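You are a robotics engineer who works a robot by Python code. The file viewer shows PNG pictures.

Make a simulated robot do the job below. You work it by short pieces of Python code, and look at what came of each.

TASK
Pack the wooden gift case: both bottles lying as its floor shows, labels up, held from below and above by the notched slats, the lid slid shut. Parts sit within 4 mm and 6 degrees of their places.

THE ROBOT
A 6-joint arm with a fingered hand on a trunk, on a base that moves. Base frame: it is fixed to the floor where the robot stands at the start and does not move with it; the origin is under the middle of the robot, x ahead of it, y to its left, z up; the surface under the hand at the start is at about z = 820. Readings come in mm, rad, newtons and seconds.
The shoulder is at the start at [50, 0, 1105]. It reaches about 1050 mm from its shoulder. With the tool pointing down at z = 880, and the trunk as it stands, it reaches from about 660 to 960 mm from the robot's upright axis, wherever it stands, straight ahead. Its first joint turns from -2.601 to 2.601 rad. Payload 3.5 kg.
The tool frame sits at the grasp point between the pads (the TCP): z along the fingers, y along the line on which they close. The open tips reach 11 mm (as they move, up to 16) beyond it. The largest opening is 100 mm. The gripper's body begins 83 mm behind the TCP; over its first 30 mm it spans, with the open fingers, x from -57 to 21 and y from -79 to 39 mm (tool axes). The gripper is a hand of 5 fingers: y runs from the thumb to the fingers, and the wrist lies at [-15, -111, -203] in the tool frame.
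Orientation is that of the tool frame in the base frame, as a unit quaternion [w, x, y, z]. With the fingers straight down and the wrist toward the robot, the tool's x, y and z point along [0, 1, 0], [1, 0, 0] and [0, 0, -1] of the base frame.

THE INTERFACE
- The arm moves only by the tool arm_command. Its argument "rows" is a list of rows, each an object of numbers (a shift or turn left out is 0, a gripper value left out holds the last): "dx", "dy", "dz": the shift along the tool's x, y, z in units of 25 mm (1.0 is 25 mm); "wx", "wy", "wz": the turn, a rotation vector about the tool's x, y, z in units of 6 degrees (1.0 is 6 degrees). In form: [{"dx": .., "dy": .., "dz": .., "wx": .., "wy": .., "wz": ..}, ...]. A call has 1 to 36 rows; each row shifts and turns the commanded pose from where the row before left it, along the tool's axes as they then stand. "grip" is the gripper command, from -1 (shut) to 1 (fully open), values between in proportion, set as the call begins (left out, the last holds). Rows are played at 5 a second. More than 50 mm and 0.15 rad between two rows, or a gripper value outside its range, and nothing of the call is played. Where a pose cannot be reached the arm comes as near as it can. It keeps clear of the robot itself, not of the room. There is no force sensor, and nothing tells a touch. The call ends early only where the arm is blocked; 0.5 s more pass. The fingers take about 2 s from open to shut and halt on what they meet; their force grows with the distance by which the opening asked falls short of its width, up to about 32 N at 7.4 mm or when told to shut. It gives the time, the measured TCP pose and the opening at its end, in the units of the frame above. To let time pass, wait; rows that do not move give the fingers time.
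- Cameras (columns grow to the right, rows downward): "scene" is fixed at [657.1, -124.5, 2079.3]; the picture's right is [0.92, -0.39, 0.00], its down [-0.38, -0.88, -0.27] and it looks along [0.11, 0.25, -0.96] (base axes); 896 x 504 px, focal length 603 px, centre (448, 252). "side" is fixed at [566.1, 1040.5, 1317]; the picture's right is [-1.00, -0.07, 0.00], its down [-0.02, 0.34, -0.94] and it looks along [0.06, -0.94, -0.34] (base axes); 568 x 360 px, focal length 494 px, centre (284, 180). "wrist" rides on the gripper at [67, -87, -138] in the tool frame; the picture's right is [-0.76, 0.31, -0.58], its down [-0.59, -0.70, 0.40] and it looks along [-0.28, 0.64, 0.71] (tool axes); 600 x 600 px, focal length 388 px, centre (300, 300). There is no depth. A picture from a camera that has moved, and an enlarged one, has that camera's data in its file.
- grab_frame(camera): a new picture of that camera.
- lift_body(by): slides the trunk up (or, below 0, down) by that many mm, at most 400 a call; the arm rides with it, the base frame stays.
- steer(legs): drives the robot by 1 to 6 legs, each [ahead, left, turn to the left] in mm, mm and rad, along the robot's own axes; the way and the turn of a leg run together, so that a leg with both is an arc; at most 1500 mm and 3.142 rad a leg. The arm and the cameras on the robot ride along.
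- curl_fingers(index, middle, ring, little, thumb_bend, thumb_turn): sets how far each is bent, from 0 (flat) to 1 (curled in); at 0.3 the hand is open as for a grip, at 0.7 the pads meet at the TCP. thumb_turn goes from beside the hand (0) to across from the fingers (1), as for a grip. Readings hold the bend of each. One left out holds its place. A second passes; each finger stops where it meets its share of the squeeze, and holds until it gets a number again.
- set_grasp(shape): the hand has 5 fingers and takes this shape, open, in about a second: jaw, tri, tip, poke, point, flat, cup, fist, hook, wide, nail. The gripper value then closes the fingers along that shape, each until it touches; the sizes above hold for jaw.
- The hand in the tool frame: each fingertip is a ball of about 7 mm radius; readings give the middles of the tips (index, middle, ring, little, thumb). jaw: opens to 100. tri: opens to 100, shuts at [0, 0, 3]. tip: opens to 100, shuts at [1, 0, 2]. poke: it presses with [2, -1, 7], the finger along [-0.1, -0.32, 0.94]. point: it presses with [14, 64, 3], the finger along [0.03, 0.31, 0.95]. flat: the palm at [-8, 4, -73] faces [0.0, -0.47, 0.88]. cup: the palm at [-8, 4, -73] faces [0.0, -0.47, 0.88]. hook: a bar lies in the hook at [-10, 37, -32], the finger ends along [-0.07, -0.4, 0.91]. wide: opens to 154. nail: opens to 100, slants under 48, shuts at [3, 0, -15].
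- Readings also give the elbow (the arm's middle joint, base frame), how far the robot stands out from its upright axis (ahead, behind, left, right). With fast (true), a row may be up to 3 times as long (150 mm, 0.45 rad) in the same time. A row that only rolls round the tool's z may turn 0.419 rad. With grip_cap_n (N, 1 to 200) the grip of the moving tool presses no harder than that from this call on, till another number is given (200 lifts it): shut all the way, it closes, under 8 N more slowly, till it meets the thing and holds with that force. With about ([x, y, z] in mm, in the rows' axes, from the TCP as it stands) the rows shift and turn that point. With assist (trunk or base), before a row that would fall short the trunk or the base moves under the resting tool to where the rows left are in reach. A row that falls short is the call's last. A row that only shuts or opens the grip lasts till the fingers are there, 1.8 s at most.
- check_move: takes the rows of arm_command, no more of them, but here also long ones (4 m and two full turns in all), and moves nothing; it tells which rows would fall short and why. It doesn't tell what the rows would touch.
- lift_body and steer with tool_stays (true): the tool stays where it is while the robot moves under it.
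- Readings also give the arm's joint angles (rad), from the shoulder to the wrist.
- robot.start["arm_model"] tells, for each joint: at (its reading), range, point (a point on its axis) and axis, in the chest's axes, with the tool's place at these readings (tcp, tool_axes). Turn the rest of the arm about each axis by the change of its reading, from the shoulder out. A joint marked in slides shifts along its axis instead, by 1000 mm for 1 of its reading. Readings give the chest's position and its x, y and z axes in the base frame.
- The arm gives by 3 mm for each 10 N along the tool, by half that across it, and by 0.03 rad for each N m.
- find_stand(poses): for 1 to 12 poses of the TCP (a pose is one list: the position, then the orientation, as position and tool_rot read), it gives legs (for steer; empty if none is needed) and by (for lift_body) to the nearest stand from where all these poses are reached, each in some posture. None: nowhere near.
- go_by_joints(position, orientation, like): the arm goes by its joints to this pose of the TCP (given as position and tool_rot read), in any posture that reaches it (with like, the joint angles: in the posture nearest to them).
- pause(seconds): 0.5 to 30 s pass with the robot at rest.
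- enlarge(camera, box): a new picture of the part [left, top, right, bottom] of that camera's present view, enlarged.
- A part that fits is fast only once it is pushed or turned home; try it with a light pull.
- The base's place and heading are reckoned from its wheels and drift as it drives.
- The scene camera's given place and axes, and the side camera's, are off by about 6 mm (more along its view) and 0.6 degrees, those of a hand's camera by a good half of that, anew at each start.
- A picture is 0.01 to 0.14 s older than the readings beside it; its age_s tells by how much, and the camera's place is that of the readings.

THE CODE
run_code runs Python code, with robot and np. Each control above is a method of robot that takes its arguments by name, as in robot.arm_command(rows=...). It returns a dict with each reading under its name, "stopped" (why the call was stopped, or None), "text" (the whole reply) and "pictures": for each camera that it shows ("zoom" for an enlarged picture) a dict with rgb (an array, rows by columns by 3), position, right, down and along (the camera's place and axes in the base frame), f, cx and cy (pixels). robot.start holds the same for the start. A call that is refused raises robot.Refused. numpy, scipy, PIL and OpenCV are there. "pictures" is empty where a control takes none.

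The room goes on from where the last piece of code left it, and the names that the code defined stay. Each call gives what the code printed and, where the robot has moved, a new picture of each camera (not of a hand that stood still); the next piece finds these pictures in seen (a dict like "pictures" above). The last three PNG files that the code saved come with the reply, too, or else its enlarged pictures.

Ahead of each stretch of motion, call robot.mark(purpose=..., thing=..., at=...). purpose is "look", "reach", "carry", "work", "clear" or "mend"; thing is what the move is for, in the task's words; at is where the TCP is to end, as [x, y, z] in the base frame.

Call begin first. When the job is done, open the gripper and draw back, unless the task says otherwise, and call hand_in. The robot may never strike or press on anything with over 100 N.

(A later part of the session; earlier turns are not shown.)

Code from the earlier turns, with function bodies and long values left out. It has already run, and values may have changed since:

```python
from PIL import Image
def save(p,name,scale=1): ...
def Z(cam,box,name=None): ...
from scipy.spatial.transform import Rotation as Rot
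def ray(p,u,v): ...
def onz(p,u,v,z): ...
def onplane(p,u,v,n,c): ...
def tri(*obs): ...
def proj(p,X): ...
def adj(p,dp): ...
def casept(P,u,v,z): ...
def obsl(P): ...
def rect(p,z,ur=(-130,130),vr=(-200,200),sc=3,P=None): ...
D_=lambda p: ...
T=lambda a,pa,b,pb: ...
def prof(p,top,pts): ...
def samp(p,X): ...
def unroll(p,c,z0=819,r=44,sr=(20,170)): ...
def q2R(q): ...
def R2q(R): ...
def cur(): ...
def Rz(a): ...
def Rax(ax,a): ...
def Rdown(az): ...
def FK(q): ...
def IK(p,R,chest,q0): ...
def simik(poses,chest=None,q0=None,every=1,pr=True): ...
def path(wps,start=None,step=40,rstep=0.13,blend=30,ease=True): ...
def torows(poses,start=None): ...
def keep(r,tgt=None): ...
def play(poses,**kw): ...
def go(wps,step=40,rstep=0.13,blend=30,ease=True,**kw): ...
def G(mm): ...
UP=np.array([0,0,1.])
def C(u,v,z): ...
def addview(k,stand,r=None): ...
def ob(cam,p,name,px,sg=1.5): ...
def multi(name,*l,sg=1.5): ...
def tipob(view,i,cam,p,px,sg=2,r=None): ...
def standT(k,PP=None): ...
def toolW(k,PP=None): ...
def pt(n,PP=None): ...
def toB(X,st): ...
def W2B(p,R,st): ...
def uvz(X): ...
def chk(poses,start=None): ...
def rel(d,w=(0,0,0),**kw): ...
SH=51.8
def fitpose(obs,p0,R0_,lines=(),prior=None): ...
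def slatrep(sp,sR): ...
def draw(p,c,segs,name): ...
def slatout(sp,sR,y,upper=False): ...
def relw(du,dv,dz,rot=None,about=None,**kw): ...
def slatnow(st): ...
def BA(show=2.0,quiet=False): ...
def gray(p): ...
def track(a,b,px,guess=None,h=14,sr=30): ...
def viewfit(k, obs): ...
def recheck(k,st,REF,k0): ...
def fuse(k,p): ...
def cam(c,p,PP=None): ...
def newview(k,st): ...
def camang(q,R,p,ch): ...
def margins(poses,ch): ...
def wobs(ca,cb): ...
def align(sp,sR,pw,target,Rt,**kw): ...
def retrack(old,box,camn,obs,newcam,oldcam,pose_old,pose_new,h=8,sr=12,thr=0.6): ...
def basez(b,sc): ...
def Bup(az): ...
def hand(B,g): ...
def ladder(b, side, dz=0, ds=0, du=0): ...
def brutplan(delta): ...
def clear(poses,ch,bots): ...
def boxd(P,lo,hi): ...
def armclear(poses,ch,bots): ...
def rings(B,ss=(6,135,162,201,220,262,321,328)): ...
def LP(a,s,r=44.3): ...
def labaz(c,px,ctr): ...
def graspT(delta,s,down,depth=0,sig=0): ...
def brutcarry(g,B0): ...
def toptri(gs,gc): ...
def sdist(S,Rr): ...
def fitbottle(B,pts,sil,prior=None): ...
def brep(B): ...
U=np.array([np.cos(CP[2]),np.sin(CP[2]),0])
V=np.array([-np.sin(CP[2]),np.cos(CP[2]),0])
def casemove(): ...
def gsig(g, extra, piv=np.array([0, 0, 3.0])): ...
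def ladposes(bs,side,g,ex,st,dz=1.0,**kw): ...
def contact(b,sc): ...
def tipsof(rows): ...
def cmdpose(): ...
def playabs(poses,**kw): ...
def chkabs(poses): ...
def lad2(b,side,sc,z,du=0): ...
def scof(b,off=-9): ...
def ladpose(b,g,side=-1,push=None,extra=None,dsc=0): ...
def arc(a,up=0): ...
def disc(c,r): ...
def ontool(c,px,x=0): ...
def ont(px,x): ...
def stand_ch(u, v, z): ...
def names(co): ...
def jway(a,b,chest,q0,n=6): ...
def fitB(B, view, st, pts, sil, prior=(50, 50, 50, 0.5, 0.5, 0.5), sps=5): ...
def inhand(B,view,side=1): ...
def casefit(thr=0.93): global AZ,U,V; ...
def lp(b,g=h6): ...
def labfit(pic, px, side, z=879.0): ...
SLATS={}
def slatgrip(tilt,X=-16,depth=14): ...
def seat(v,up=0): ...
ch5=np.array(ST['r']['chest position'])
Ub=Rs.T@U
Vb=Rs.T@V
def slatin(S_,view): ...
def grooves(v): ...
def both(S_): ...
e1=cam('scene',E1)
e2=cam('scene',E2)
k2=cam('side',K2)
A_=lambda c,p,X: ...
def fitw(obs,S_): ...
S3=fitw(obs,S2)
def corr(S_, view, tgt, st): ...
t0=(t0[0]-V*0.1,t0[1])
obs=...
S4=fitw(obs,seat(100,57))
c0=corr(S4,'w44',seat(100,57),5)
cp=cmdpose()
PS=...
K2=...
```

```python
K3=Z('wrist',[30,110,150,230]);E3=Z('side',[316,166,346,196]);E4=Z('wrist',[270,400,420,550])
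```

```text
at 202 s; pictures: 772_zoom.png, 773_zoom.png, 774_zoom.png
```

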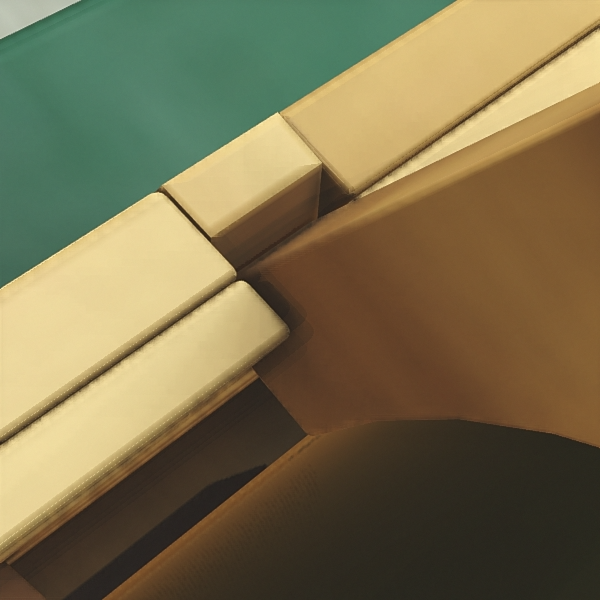

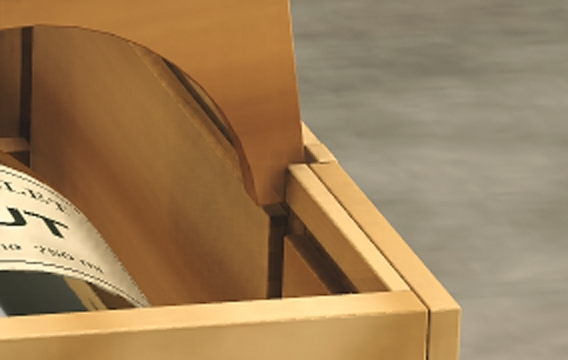

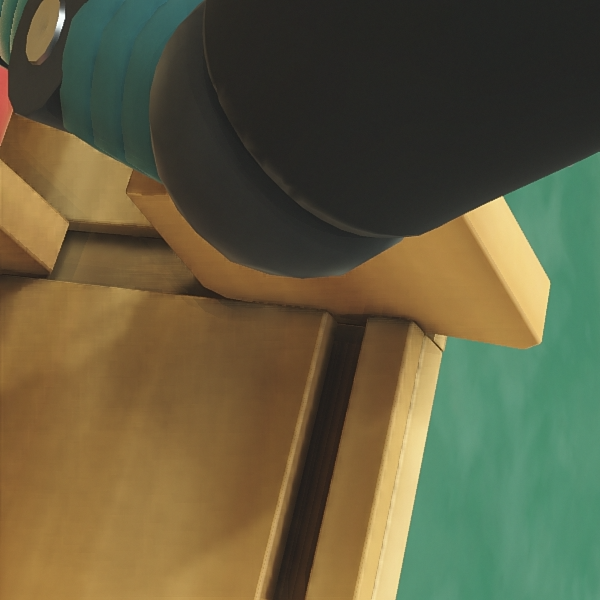

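```python
e3=cam('side',E3)
obs=[A_(e1,(290,255),(103.3,-4.1,48.8)),A_(e1,(337,320),(103.3,4.1,48.8)),A_(e1,(304,236),(100.3,-4.1,SH)),A_(e1,(351,299),(100.3,4.1,SH)),
A_(e2,(461,224),(-103.3,-4.1,48.8)),A_(e2,(502,283),(-103.3,4.1,48.8)),A_(e2,(446,230),(-100.3,-4.1,SH)),A_(e2,(488,286),(-100.3,4.1,SH)),
A_(k2,(448,147),(103.3,-4.1,48.8)),A_(k2,(79,212),(-103.3,-4.1,48.8)),A_(k2,(285,264),(4.75,-4.1,0)),A_(e3,(258,206),(93.25,-4.1,0))]
S5=fitw(obs,(S4[0]-UP*9,Rax(V,5)@S4[1]));slatrep(*S5);gA2=slatin(S5,'w45')
k3=cam('w45',K3)
for p in [(279,112),(322,163),(160,189),(212,239),(355,197),(238,272),(243,280),(290,330)]: print(p,np.round(uvz(onz(k3,*p,946.9)),1))
print('block inner edge scene',[uvz(onz(e1,*p,946.9)) for p in [(283,311),(328,380)]],[uvz(onz(e2,*p,946.9)) for p in [(505,297)]])
draw(K2,k2,both(S5)+grooves(100),'c.png');draw(K3,k3,both(S5)+grooves(100),'a.png')
```

```text
res mm [-0.2  0.2 -0.7 -0.3  0.7  0.2  0.2 -0.1  0.2 -0.2  0.4 -0.6 -0.1  0.2 -0.   0.2  0.2  0.3  0.3  0.3  0.2 -1.8 -0.2  0. ]
 end -103.3 bottom uvz [100.4, 100.19, 914.33] top [106.84, 99.18, 965.72]
 end 103.3 bottom uvz [-104.59, 100.99, 940.03] top [-98.15, 99.98, 991.42]
tcp in slat [-9.  -1.2 19.8] lean(deg about length) -1.1 pitch 7.1
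(279, 112) [-111.6  103.8  946.9]
(322, 163) [-108.2  103.7  946.9]
(160, 189) [-111.6   93.5  946.9]
(212, 239) [-108.1   93.7  946.9]
(355, 197) [-105.7  103.8  946.9]
(238, 272) [-106.    93.5  946.9]
(243, 280) [-105.5   93.4  946.9]
(290, 330) [-102.    93.4  946.9]
block inner edge scene [array([-106.3,  104.8,  946.9]), array([-106.7,   95.4,  946.9])] [array([106.5,  95.2, 946.9])]
at 202 s; pictures: c.png, a.png
```

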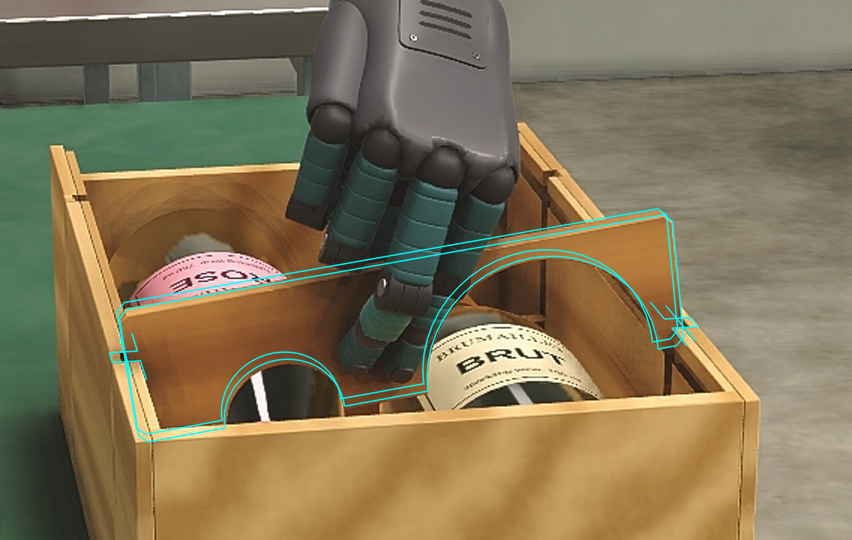

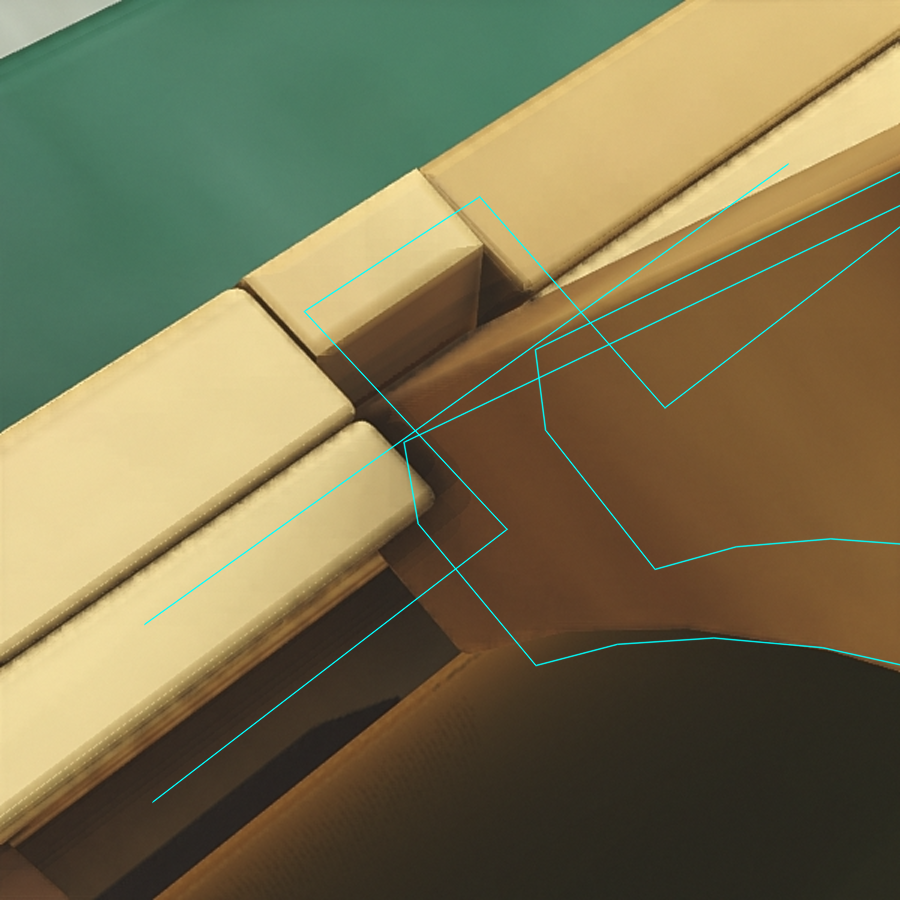

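```python
cp=cmdpose();pv=W2B(C(-104.2,100,942),np.eye(3),5)[0];pa,Ra=cur();print(pa-cp[0])
sg=1 if (Rax(Vb,1)@Ub)[2]>0 else -1
PS=[]
for h,a,du,ex in [(2.2,0,0,0),(3.6,0.7,0,0),(3.6,2,0,0),(3.6,3.7,0.1,.3),(3.6,5.4,.3,.6),(3.6,6.7,.5,1),(3.6,7.1,.6,1)]:
    Q=Rax(Vb,sg*a);PS.append((pv+Q@(cp[0]+UP*h-pv)+Ub*du+UP*ex,Q@cp[1]))
print([np.round(p-cp[0],1).tolist() for p,R in PS])
if chkabs(PS):
    robot.mark(purpose='mend',thing='upper slat',at=[float(x) for x in PS[-1][0]])
    r=playabs(PS);print(r['fingertips'])
    newview('w46',5)
    E1=Z('scene',[345,378,381,408]);E2=Z('scene',[426,312,462,342]);K2=Z('side',[220,125,360,215])
```

```text
[-0.4 -0.6  4. ]
[[0.0, 0.0, 2.2], [-0.1, -0.0, 5.0], [-0.2, -0.1, 7.6], [-0.4, -0.1, 11.3], [-0.6, -0.2, 15.0], [-0.7, -0.2, 18.0], [-0.8, -0.2, 18.8]]
check: every row is in reach
fingertips at the last pose, as now bent (base frame): [[630.0, 21.0, 956.0], [645.0, 25.0, 963.0], [639.0, -4.0, 1021.0], [643.0, 1.0, 1032.0], [644.0, 5.0, 960.0]]
t=203.3 pos [636.3  16.5 961.4] gap 4.6 stopped None err [-1.2  0.7  0.1] roterr(deg) [0.06, -0.21, 0.19]
  q [-0.278, 1.665, 0.0, 0.075, 0.66, -1.274, -1.78] chest [12.4, -263.6, 1099.6]
[[8.0, 6.7, 1.7], [-8.9, 7.5, 2.4], [-23.4, -19.5, -55.2], [-32.5, -17.1, -63.3], [-0.6, -12.8, 3.5]]
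at 203 s; pictures: scene, wrist, side, 787_zoom.png, 788_zoom.png, 789_zoom.png
```

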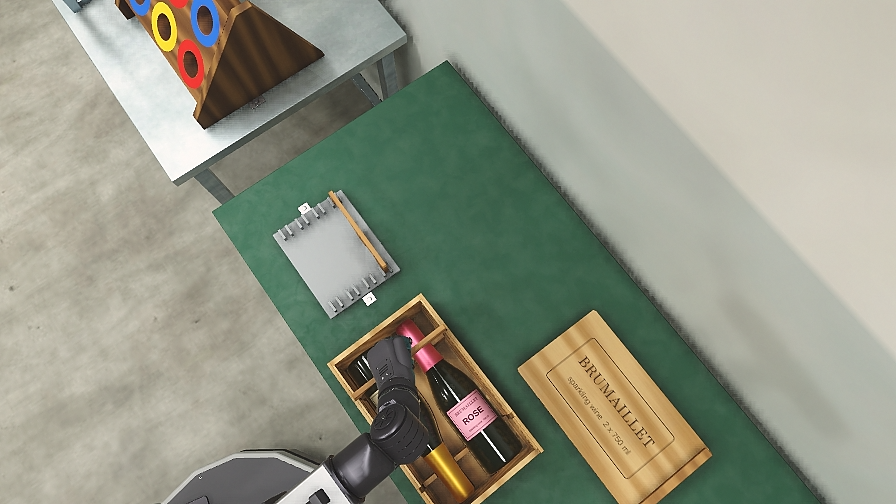

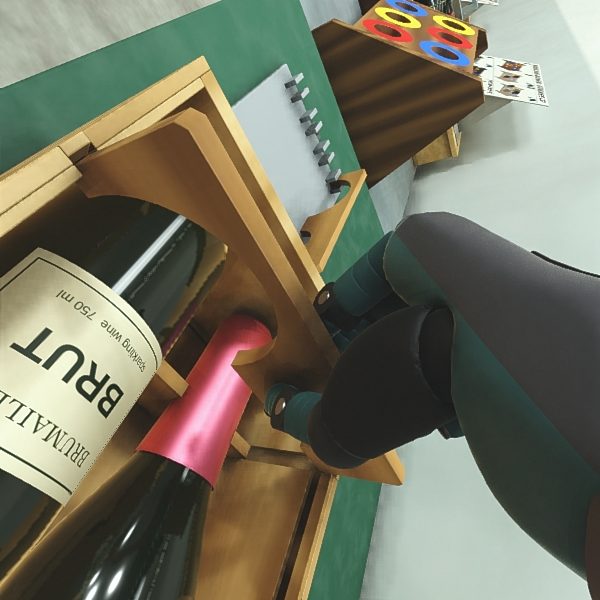

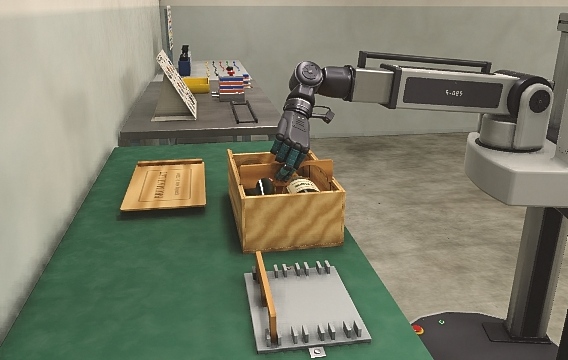

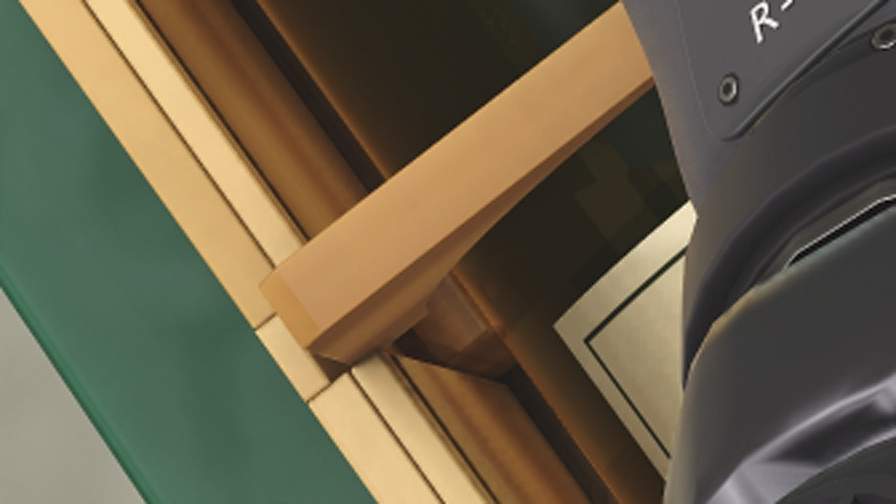

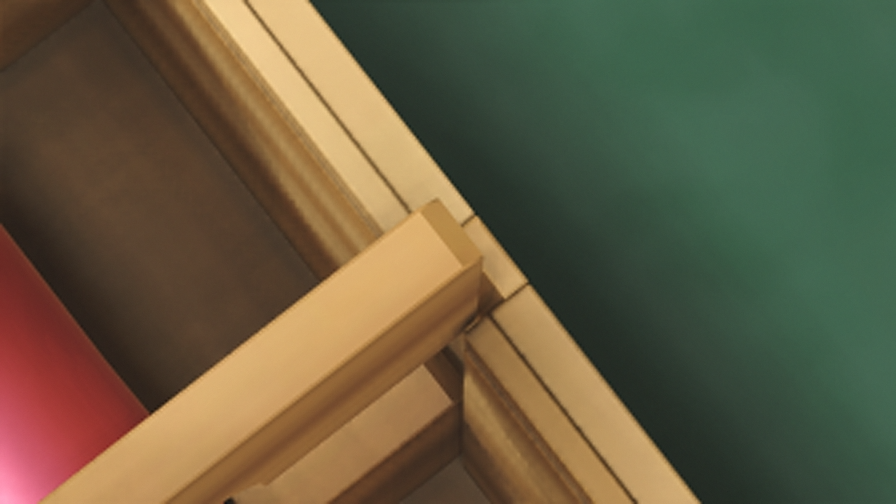

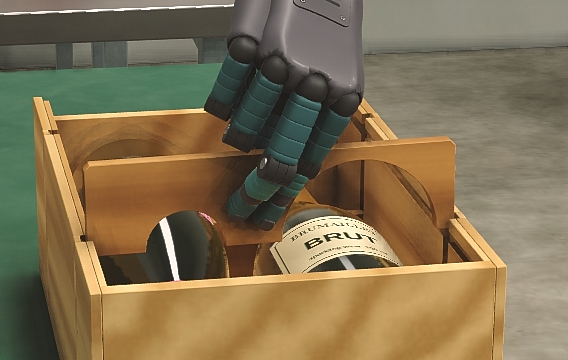

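```python
obs=[A_(e1,(258,286),(103.3,-4.1,48.8)),A_(e1,(307,349),(103.3,4.1,48.8)),A_(e1,(274,266),(100.3,-4.1,SH)),A_(e1,(321,329),(100.3,4.1,SH)),
A_(e2,(438,198),(-103.3,-4.1,48.8)),A_(e2,(483,259),(-103.3,4.1,48.8)),A_(e2,(420,209),(-100.3,-4.1,SH)),A_(e2,(463,268),(-100.3,4.1,SH)),
A_(k2,(456,144),(103.3,-4.1,48.8)),A_(k2,(83,171),(-103.3,-4.1,48.8)),A_(k2,(283,241),(4.75,-4.1,0)),A_(k2,(226,246),(-26.75,-4.1,0))]
S6=fitw(obs,seat(100,61));slatrep(*S6);gA3=slatin(S6,'w46')
K3=Z('wrist',[30,110,150,230]);E4=Z('wrist',[270,400,420,550])
```

```text
res mm [ 0.   0.1 -0.6 -0.3  0.3  0.2 -0.  -0.1  0.1  0.1  0.  -0.4 -0.1  0.2  0.  -0.  -0.3  0.1  0.4  0.1 -0.4  0.   0.2 -0.3]
 end -103.3 bottom uvz [102.94, 100.7, 937.57] top [103.83, 100.04, 989.36]
 end 103.3 bottom uvz [-103.63, 99.91, 941.13] top [-102.74, 99.25, 992.92]
tcp in slat [-8.8 -2.5 22.3] lean(deg about length) -0.7 pitch 1.0
at 203 s; pictures: 791_zoom.png, 792_zoom.png
```

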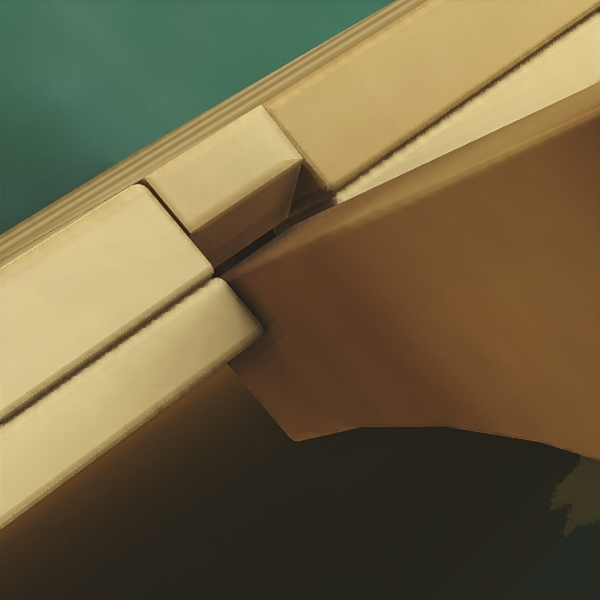

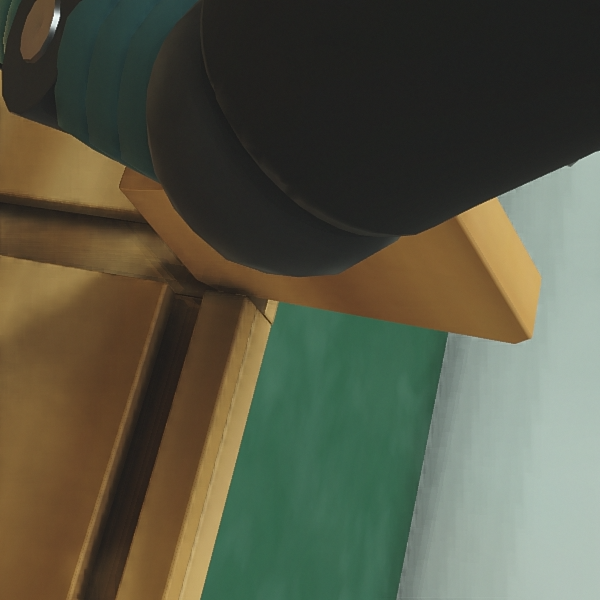

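```python
t0=seat(100,60.3);t0=(t0[0]+U*0.3,t0[1])
c0=corr(S6,'w46',t0,5);cp=cmdpose();print(c0[0]-cp[0])
Wref=robot.grab_frame(camera='wrist')['pictures']['wrist']
def inshift(pts):
    Wn=robot.grab_frame(camera='wrist')['pictures']['wrist'];o=[]
    for p in pts:
        q,s=track(Wref,Wn,p,h=7,sr=25);o.append((np.round(q-p,1).tolist(),round(s,2)))
    print('in-hand shift',o)
PS=[c0,c0]+[(c0[0]-UP*h,c0[1]) for h in (2,5,8,11,14)]
if chkabs(PS):
    robot.mark(purpose='carry',thing='upper slat',at=[float(x) for x in c0[0]-UP*60])
    r=playabs(PS);print(r['fingertips']);inshift([(190,115),(398,478)])
    newview('w47',5)
    E1=Z('scene',[345,378,381,408]);E2=Z('scene',[426,312,462,342]);K2=Z('side',[220,125,360,215])
```

```text
[0.3 0.  0.2]
check: every row is in reach
fingertips at the last pose, as now bent (base frame): [[630.0, 21.0, 942.0], [645.0, 25.0, 949.0], [638.0, -3.0, 1007.0], [642.0, 1.0, 1018.0], [643.0, 4.0, 946.0]]
t=205.0 pos [637.5  15.8 947.6] gap 4.2 stopped None err [-0.4  0.1  0.3] roterr(deg) [0.08, -0.07, -0.18]
  q [-0.281, 1.641, 0.0, 0.07, 0.651, -1.237, -1.796] chest [12.4, -262.3, 1100.4]
[[8.0, 6.7, 1.7], [-8.9, 7.5, 2.4], [-23.4, -19.5, -55.2], [-32.5, -17.1, -63.3], [-1.4, -12.5, 2.8]]
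in-hand shift [([6.6, -0.6], 0.98), ([-2.7, -1.1], 0.99)]
at 205 s; pictures: scene, wrist, side, 810_zoom.png, 811_zoom.png, 812_zoom.png
```

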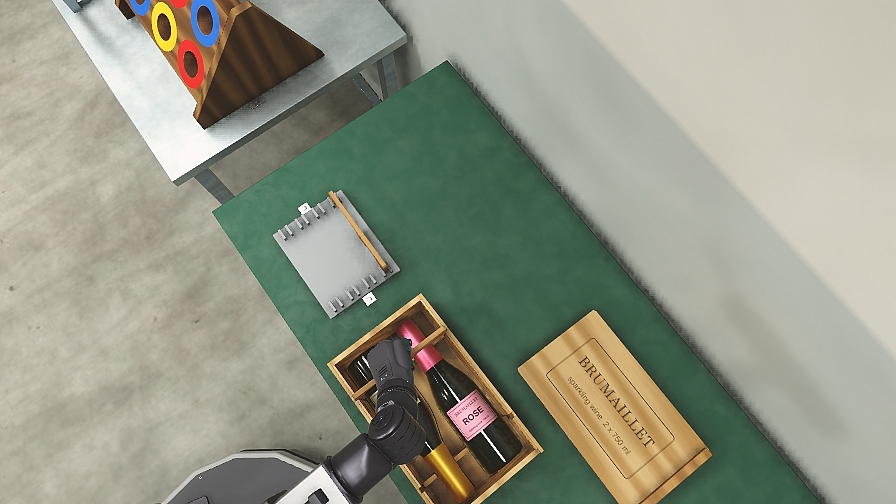

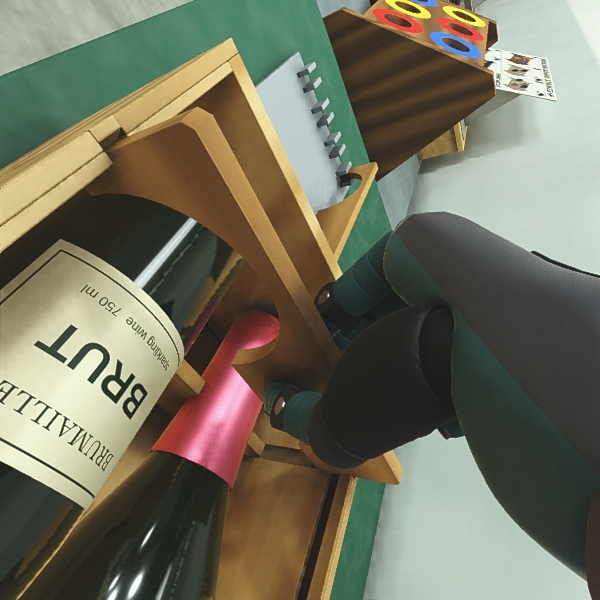

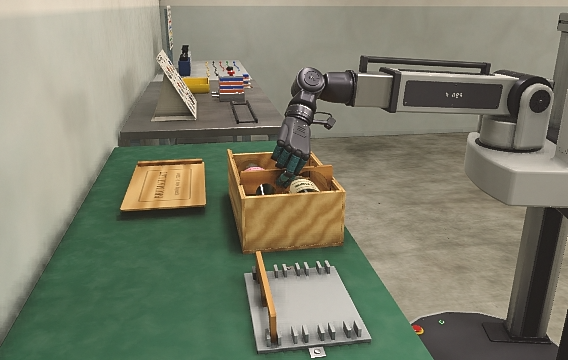

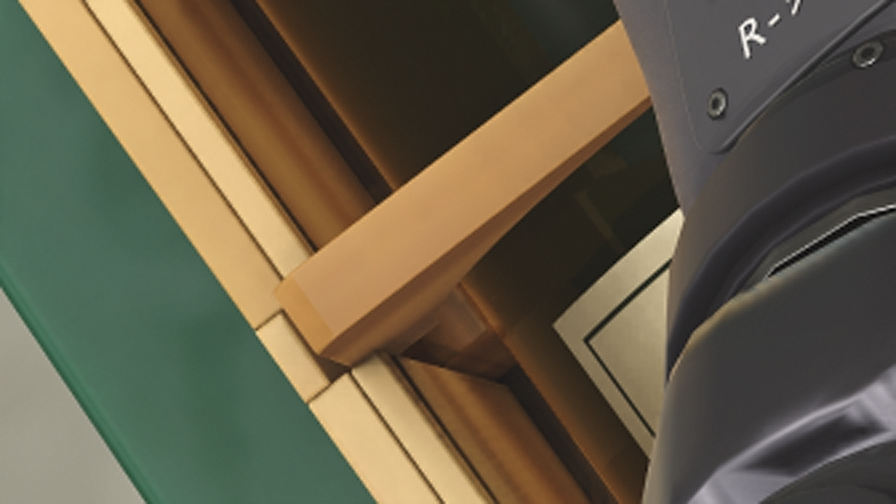

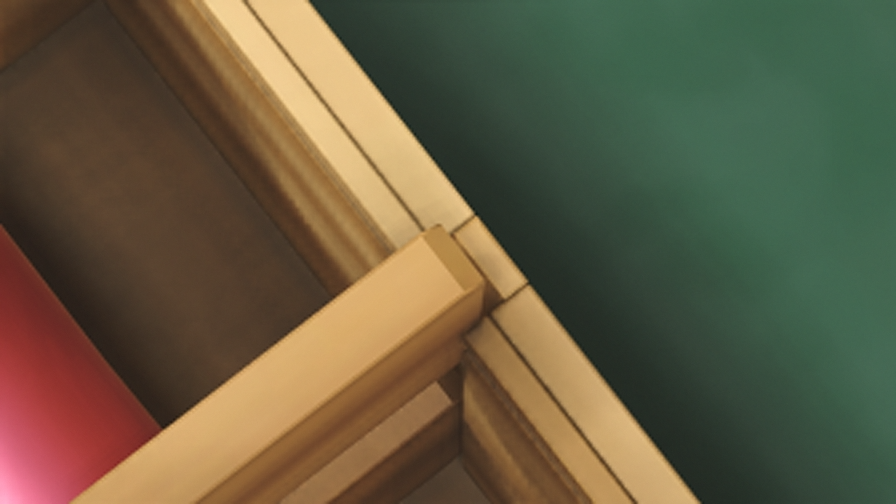

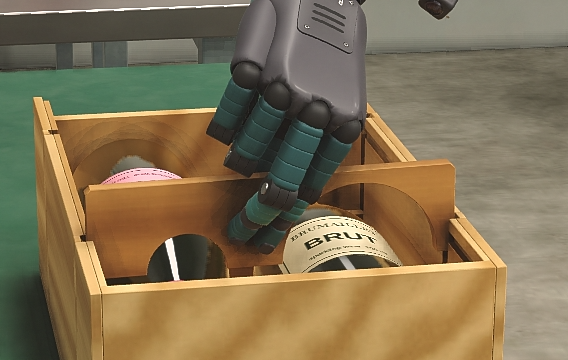

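```python
obs=[A_(e1,(274,291),(103.3,-4.1,48.8)),A_(e1,(321,355),(103.3,4.1,48.8)),A_(e1,(289,272),(100.3,-4.1,SH)),A_(e1,(335,336),(100.3,4.1,SH)),
A_(e2,(440,224),(-103.3,-4.1,48.8)),A_(e2,(484,284),(-103.3,4.1,48.8)),A_(e2,(422,235),(-100.3,-4.1,SH)),A_(e2,(465,293),(-100.3,4.1,SH)),
A_(k2,(455,166),(103.3,-4.1,48.8)),A_(k2,(85,194),(-103.3,-4.1,48.8)),A_(k2,(283,264),(4.75,-4.1,0)),A_(k2,(227,268),(-26.75,-4.1,0))]
S7=fitw(obs,seat(100,47));slatrep(*S7);gA4=slatin(S7,'w47')
FI=[('idx tip',(8,6.7,1.7),7),('idx dip',(9,17,-14),7.5),('idx pip',(10.5,23,-37),9),('idx pip disc',(18,23,-37),5),('idx mcp',(10,28,-80),12),('mid tip',(-8.9,7.5,2.4),7),('thumb tip',(-1,-12.5,3),7),('thumb ip',(0,-25,-17),9),('thumb mcp',(0,-40,-50),11)]
for up in (0,6):
    e=hand(seat(100,up),gA4)
    print(up,[(n,round(np.hypot(uvz(e[0]+e[1]@np.array(P))[0]+49.5,uvz(e[0]+e[1]@np.array(P))[2]-879)-44-r_,1)) for n,P,r_ in FI])
```

```text
res mm [-0.1  0.2 -0.6 -0.2  0.3  0.4  0.  -0.1  0.2  0.   0.1 -0.4 -0.1  0.1  0.  -0.1  0.1  0.3 -0.1  0.2 -0.1 -0.4  0.  -0.1]
 end -103.3 bottom uvz [102.5, 100.21, 924.13] top [103.49, 99.22, 975.91]
 end 103.3 bottom uvz [-104.06, 100.24, 928.08] top [-103.07, 99.26, 979.86]
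tcp in slat [-9.7 -1.5 21.3] lean(deg about length) -1.1 pitch 1.1
0 [('idx tip', np.float64(4.3)), ('idx dip', np.float64(1.7)), ('idx pip', np.float64(5.1)), ('idx pip disc', np.float64(2.5)), ('idx mcp', np.float64(30.9)), ('mid tip', np.float64(21.0)), ('thumb tip', np.float64(13.6)), ('thumb ip', np.float64(10.5)), ('thumb mcp', np.float64(21.2))]
6 [('idx tip', np.float64(6.3)), ('idx dip', np.float64(5.1)), ('idx pip', np.float64(10.1)), ('idx pip disc', np.float64(7.8)), ('idx mcp', np.float64(36.9)), ('mid tip', np.float64(23.2)), ('thumb tip', np.float64(15.7)), ('thumb ip', np.float64(14.2)), ('thumb mcp', np.float64(26.5))]
at 205 s; pictures: none, as the robot has not moved
```

```python
t0=seat(100,47);t0=(t0[0]+U*0.5-V*0.1,t0[1])
c0=corr(S7,'w47',t0,5);cp=cmdpose();print(c0[0]-cp[0])
Wref=robot.grab_frame(camera='wrist')['pictures']['wrist']
PS=[c0]+[(c0[0]-UP*h,c0[1]) for h in (1,4,8,12,16,20)]
if chkabs(PS):
    r=playabs(PS);print(r['fingertips']);inshift([(196,114),(395,477)])
    newview('w48',5)
    E1=Z('scene',[345,378,381,408]);E2=Z('scene',[426,312,462,342]);K2=Z('side',[220,125,360,215])
```

```text
[0.8 0.3 0.2]
check: every row is in reach
fingertips at the last pose, as now bent (base frame): [[631.0, 21.0, 922.0], [646.0, 25.0, 929.0], [637.0, -2.0, 988.0], [641.0, 3.0, 999.0], [644.0, 5.0, 926.0]]
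t=206.7 pos [637.8  15.3 928.8] gap 4.2 stopped None err [-0.7 -0.8  1.8] roterr(deg) [-0.2, 0.18, -0.14]
  q [-0.291, 1.606, 0.0, 0.068, 0.635, -1.192, -1.82] chest [12.3, -262.4, 1100.4]
[[8.0, 6.7, 1.7], [-8.0, 6.8, 2.9], [-23.4, -19.5, -55.2], [-32.5, -17.1, -63.3], [0.6, -11.1, 2.0]]
in-hand shift [([-15.8, 3.8], 0.67), ([2.6, 1.1], 0.98)]
at 207 s; pictures: scene, wrist, side, 831_zoom.png, 832_zoom.png, 833_zoom.png
```

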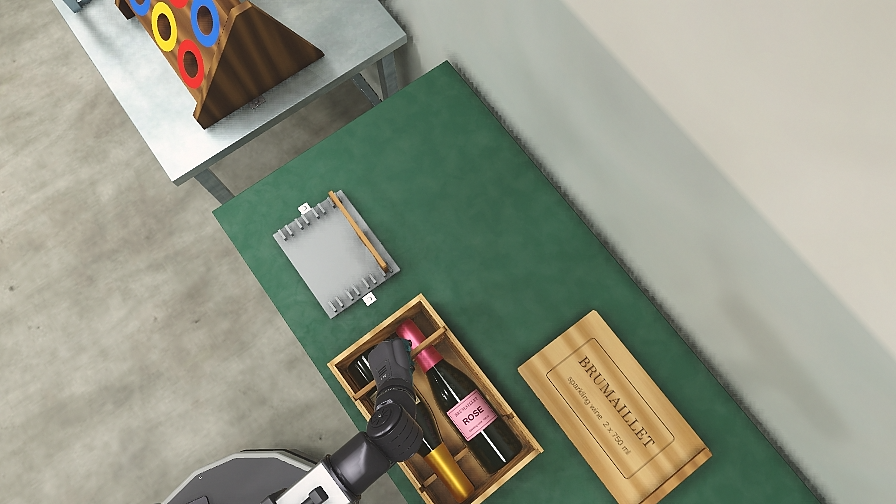

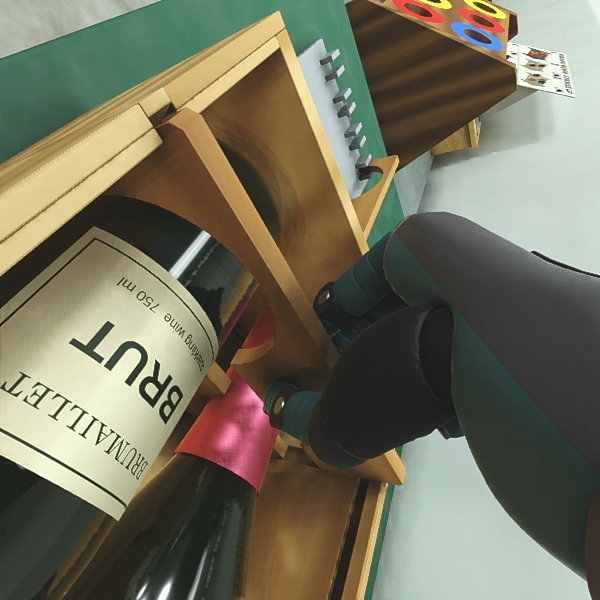

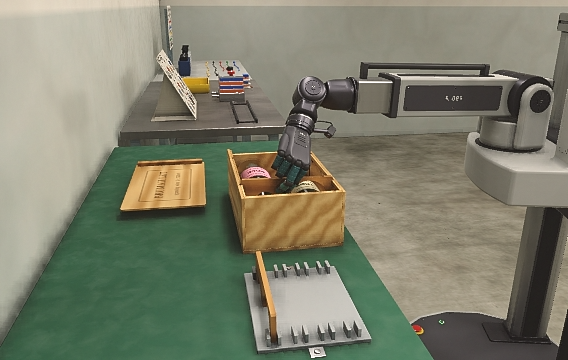

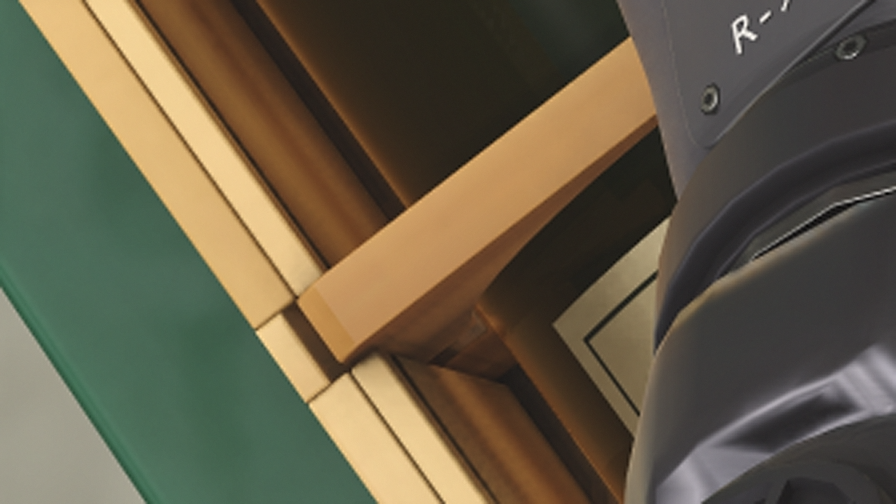

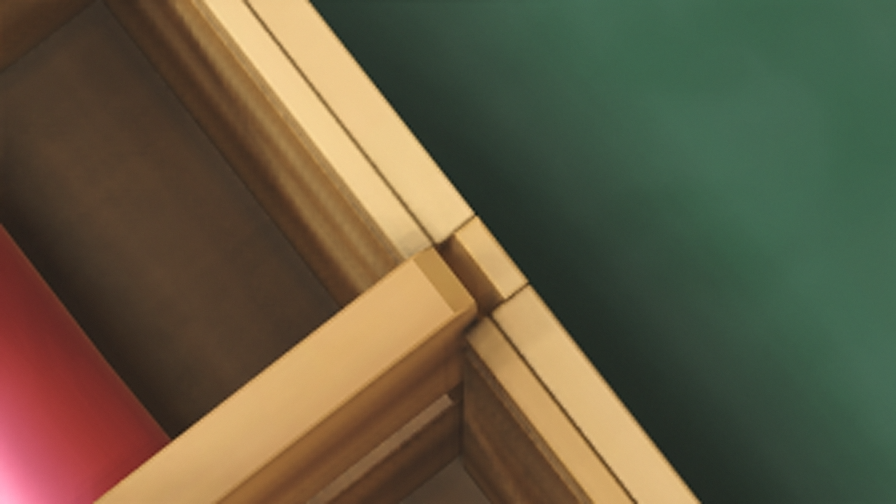

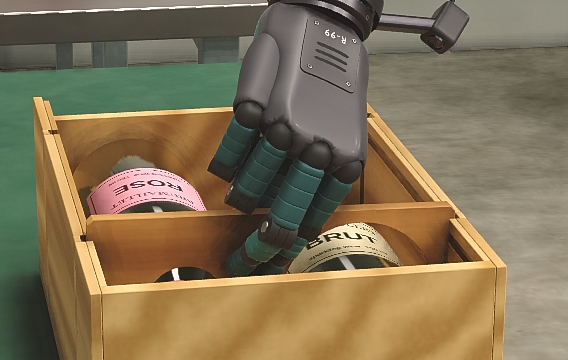

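```python
obs=[A_(e1,(297,301),(103.3,-4.1,48.8)),A_(e1,(341,363),(103.3,4.1,48.8)),A_(e1,(312,285),(100.3,-4.1,SH)),A_(e1,(357,346),(100.3,4.1,SH)),
A_(e2,(432,248),(-103.3,-4.1,48.8)),A_(e2,(476,304),(-103.3,4.1,48.8)),A_(e2,(414,258),(-100.3,-4.1,SH)),A_(e2,(456,315),(-100.3,4.1,SH)),
A_(k2,(454,212),(103.3,-4.1,48.8)),A_(k2,(86,224),(-103.3,-4.1,48.8))]
S8=fitw(obs,seat(100,27));slatrep(*S8);gA5=slatin(S8,'w48')
E3=Z('side',[296,166,346,201]);E4=Z('side',[226,168,276,203])
```

```text
res mm [ 0.2  0.2 -0.1 -0.3  0.5  0.   0.1 -0.3  0.2 -0.1  0.1 -0.2 -0.1  0.2 -0.   0.   0.7 -0.1  0.7  0. ]
 end -103.3 bottom uvz [103.98, 99.65, 907.36] top [102.54, 99.76, 959.14]
 end 103.3 bottom uvz [-102.54, 99.86, 901.63] top [-103.98, 99.98, 953.41]
tcp in slat [-9.5 -1.1 22.8] lean(deg about length) 0.1 pitch -1.6
at 207 s; pictures: 835_zoom.png, 836_zoom.png
```

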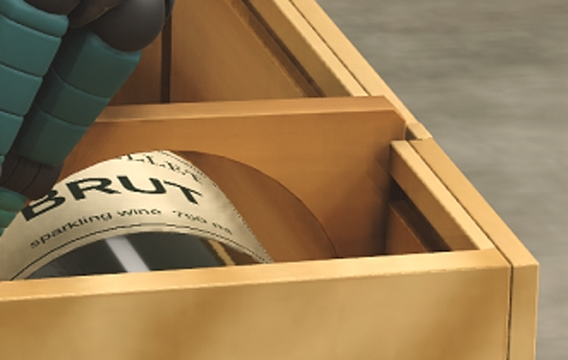

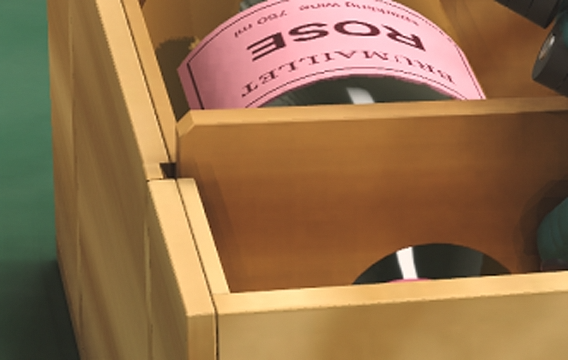

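```python
t0=seat(100,25.4);t0=(t0[0]-V*0.1,t0[1])
c0=corr(S8,'w48',t0,5);cp=cmdpose();print(c0[0]-cp[0])
Wref=robot.grab_frame(camera='wrist')['pictures']['wrist']
PS=[((c0[0]+cp[0])/2-UP*1,Rot.from_matrix([cp[1],c0[1]]).mean().as_matrix())]+[(c0[0]-UP*h,c0[1]) for h in (4,9,14,19,22.5,24.5)]
if chkabs(PS):
    r=playabs(PS);print(r['fingertips']);inshift([(182,116),(398,478)])
    newview('w49',5)
    E1=Z('scene',[345,378,381,408]);E2=Z('scene',[426,312,462,342]);K2=Z('side',[220,135,360,215])
```

```text
[-0.1  0.1 -0.2]
check: every row is in reach
fingertips at the last pose, as now bent (base frame): [[630.0, 21.0, 897.0], [645.0, 25.0, 903.0], [639.0, -2.0, 963.0], [642.0, 3.0, 974.0], [643.0, 5.0, 901.0]]
t=208.4 pos [637.6  16.1 903.6] gap 2.9 stopped None err [-1. -0.  1.] roterr(deg) [-0.02, -0.35, -0.32]
  q [-0.29, 1.564, 0.0, 0.072, 0.646, -1.175, -1.836] chest [12.2, -262.3, 1100.4]
[[9.4, 7.5, 1.8], [-8.0, 6.8, 2.9], [-23.4, -19.5, -55.2], [-32.5, -17.1, -63.3], [0.6, -11.1, 2.0]]
in-hand shift [([-19.2, -14.4], 0.85), ([-10.8, -16.3], 0.97)]
at 208 s; pictures: scene, wrist, side, 854_zoom.png, 855_zoom.png, 856_zoom.png
```

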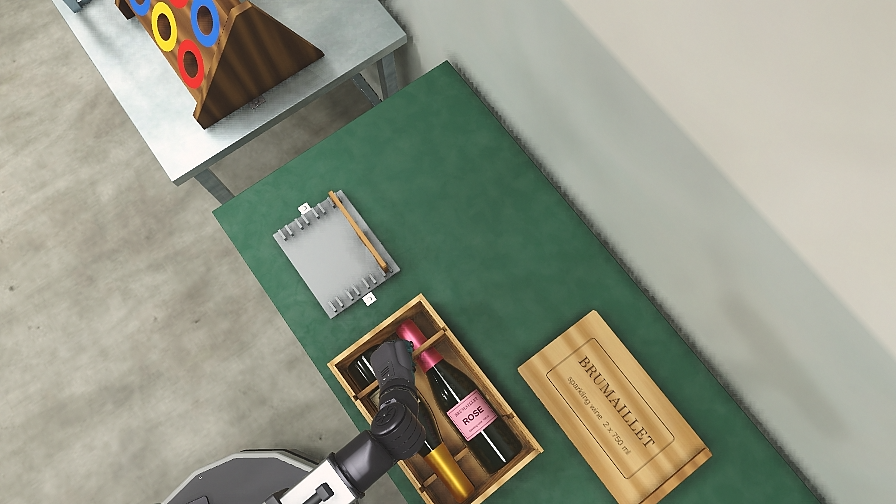

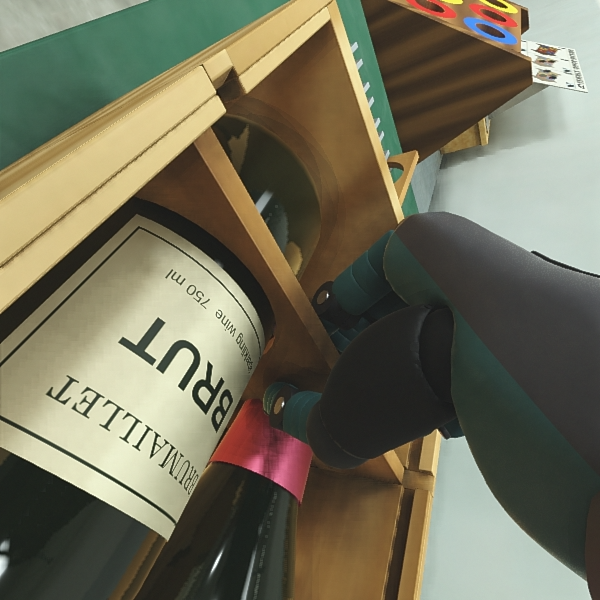

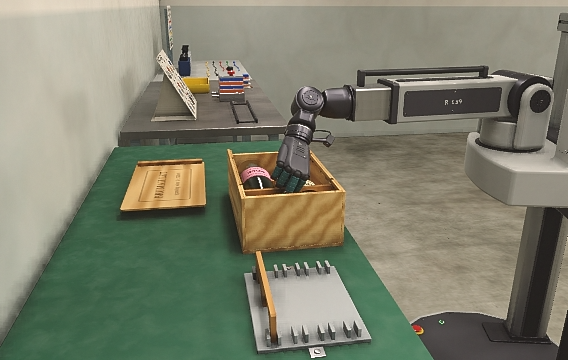

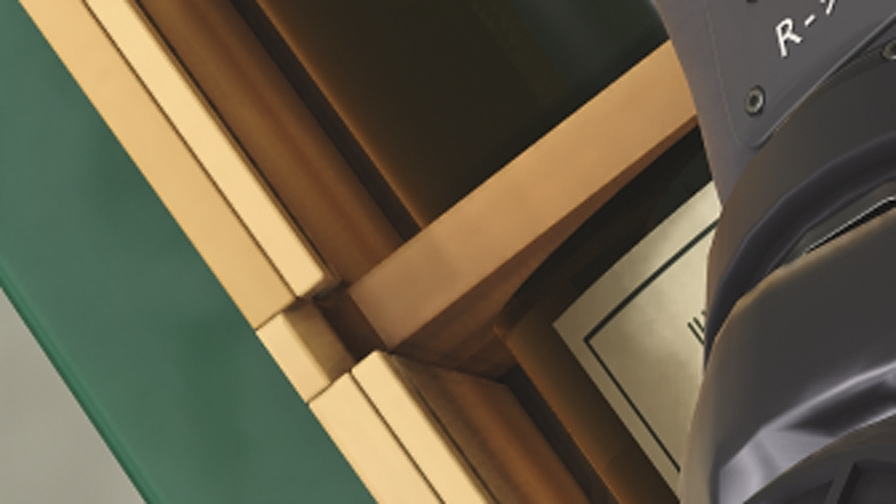

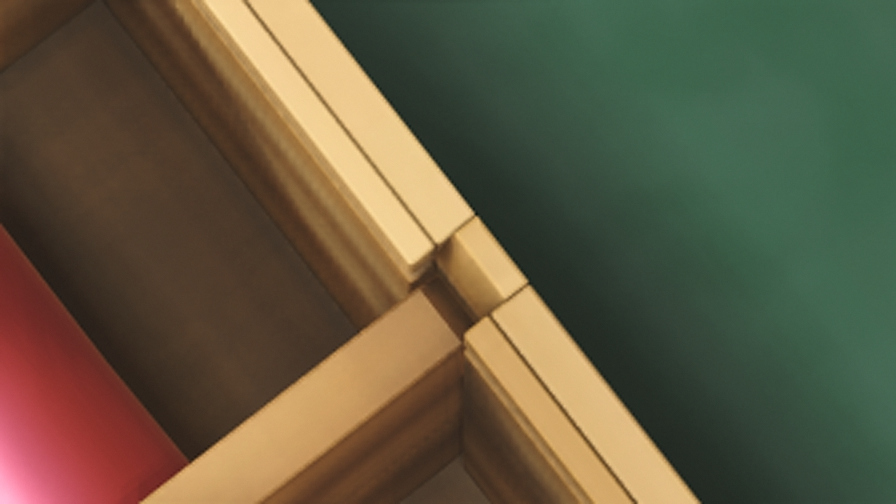

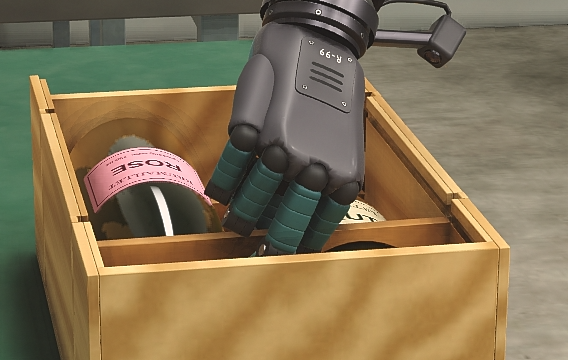

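```python
k2=cam('side',K2)
obs=[A_(e1,(348,288),(100.3,-4.1,SH)),A_(e1,(389,346),(100.3,4.1,SH)),A_(e2,(422,289),(-100.3,-4.1,SH)),A_(e2,(461,344),(-100.3,4.1,SH))]
def ony(c,px,v):
    o,d=ray(c,*px);t=(v-uvz(o)[1])/(d@V);return uvz(o+d*t)
print([ony(k2,p,104.1) for p in [(99,246),(200,240),(450,222)]])
cp=cmdpose();Rs,ts=standT(5);Ub=Rs.T@U;Vb=Rs.T@V
SLATS['B']=(SLATS['B'][0]*[1,1,0]+UP*827.3-U*0.3,SLATS['B'][1])
gB_=slatgrip(8,X=-13,depth=27);pk=W2B(*hand(SLATS['B'],gB_),5)
P1=[cp,cp]+path([(cp[0]+UP*25+Ub*2,cp[1]),(cp[0]+UP*70+Ub*3,cp[1])],start=cp,step=24,blend=10)
w2=P1[-1];Rm=Rot.from_matrix([w2[1],pk[1]]).mean().as_matrix()
P2=path([(w2[0]+UP*20+Vb*40+Ub*10,Rot.from_matrix([w2[1],pk[1]]).mean([4,1]).as_matrix()),(pk[0]+UP*135-Vb*90,Rot.from_matrix([w2[1],pk[1]]).mean([1,5]).as_matrix()),(pk[0]+UP*75,pk[1]),(pk[0]+UP*45,pk[1])],start=w2,step=42,rstep=0.14)
print(len(P1),len(P2),margins(P1+P2,ch5).min(0).round(0))
if chkabs(P1+P2):
    robot.mark(purpose='clear',thing='upper slat',at=[float(x) for x in w2[0]])
    r=playabs(P1,grip=G(22))
    robot.mark(purpose='reach',thing='second upper slat',at=[float(x) for x in pk[0]])
    r=playabs(P2,grip=G(26));print(r['fingertips'])
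    casefit();newview('w50',5)
    Wf=robot.grab_frame(camera='wrist')['pictures']['wrist'];cw=cam('w50',Wf)
    draw(Wf,cw,both(SLATS['B']),'a.png');K2=Z('side',[220,135,360,215]);Image.fromarray(np.array(K2['rgb']).astype('uint8')).save('b.png')
```

```text
[array([ 95.4, 104.1, 932. ]), array([ 40.4, 104.1, 931.8]), array([-100.2,  104.1,  933. ])]
7 16 [552.  55.  59.  -0.]
check: every row is in reach
fingertips at the last pose, as now bent (base frame): [[653.0, 312.0, 897.0], [656.0, 295.0, 898.0], [632.0, 282.0, 958.0], [636.0, 276.0, 967.0], [636.0, 299.0, 897.0]]
t=211.3 pos [641.4  16.3 973. ] gap 20.9 stopped None err [-0.1 -0.3  0.5] roterr(deg) [-0.04, -0.36, -0.32]
  q [-0.288, 1.689, 0.0, 0.077, 0.618, -1.278, -1.758] chest [12.3, -262.4, 1100.4]
t=214.8 pos [647.9 299.9 900.1] gap 24.3 stopped None err [-0.3 -1.7  0. ] roterr(deg) [0.09, -0.13, -0.09]
  q [-0.853, 1.576, 0.0, 0.246, -0.51, -1.138, 0.7] chest [12.6, -262.2, 1100.3]
[[8.2, 20.0, 4.5], [-8.5, 20.5, 4.4], [-24.2, -16.6, -41.1], [-32.5, -15.9, -48.5], [-0.3, -21.0, 2.6]]
case shift u,v -0.8 4.3 turn 0.11 deg, n=5 res 0.03
at 215 s; pictures: scene, wrist, side, a.png, b.png
```

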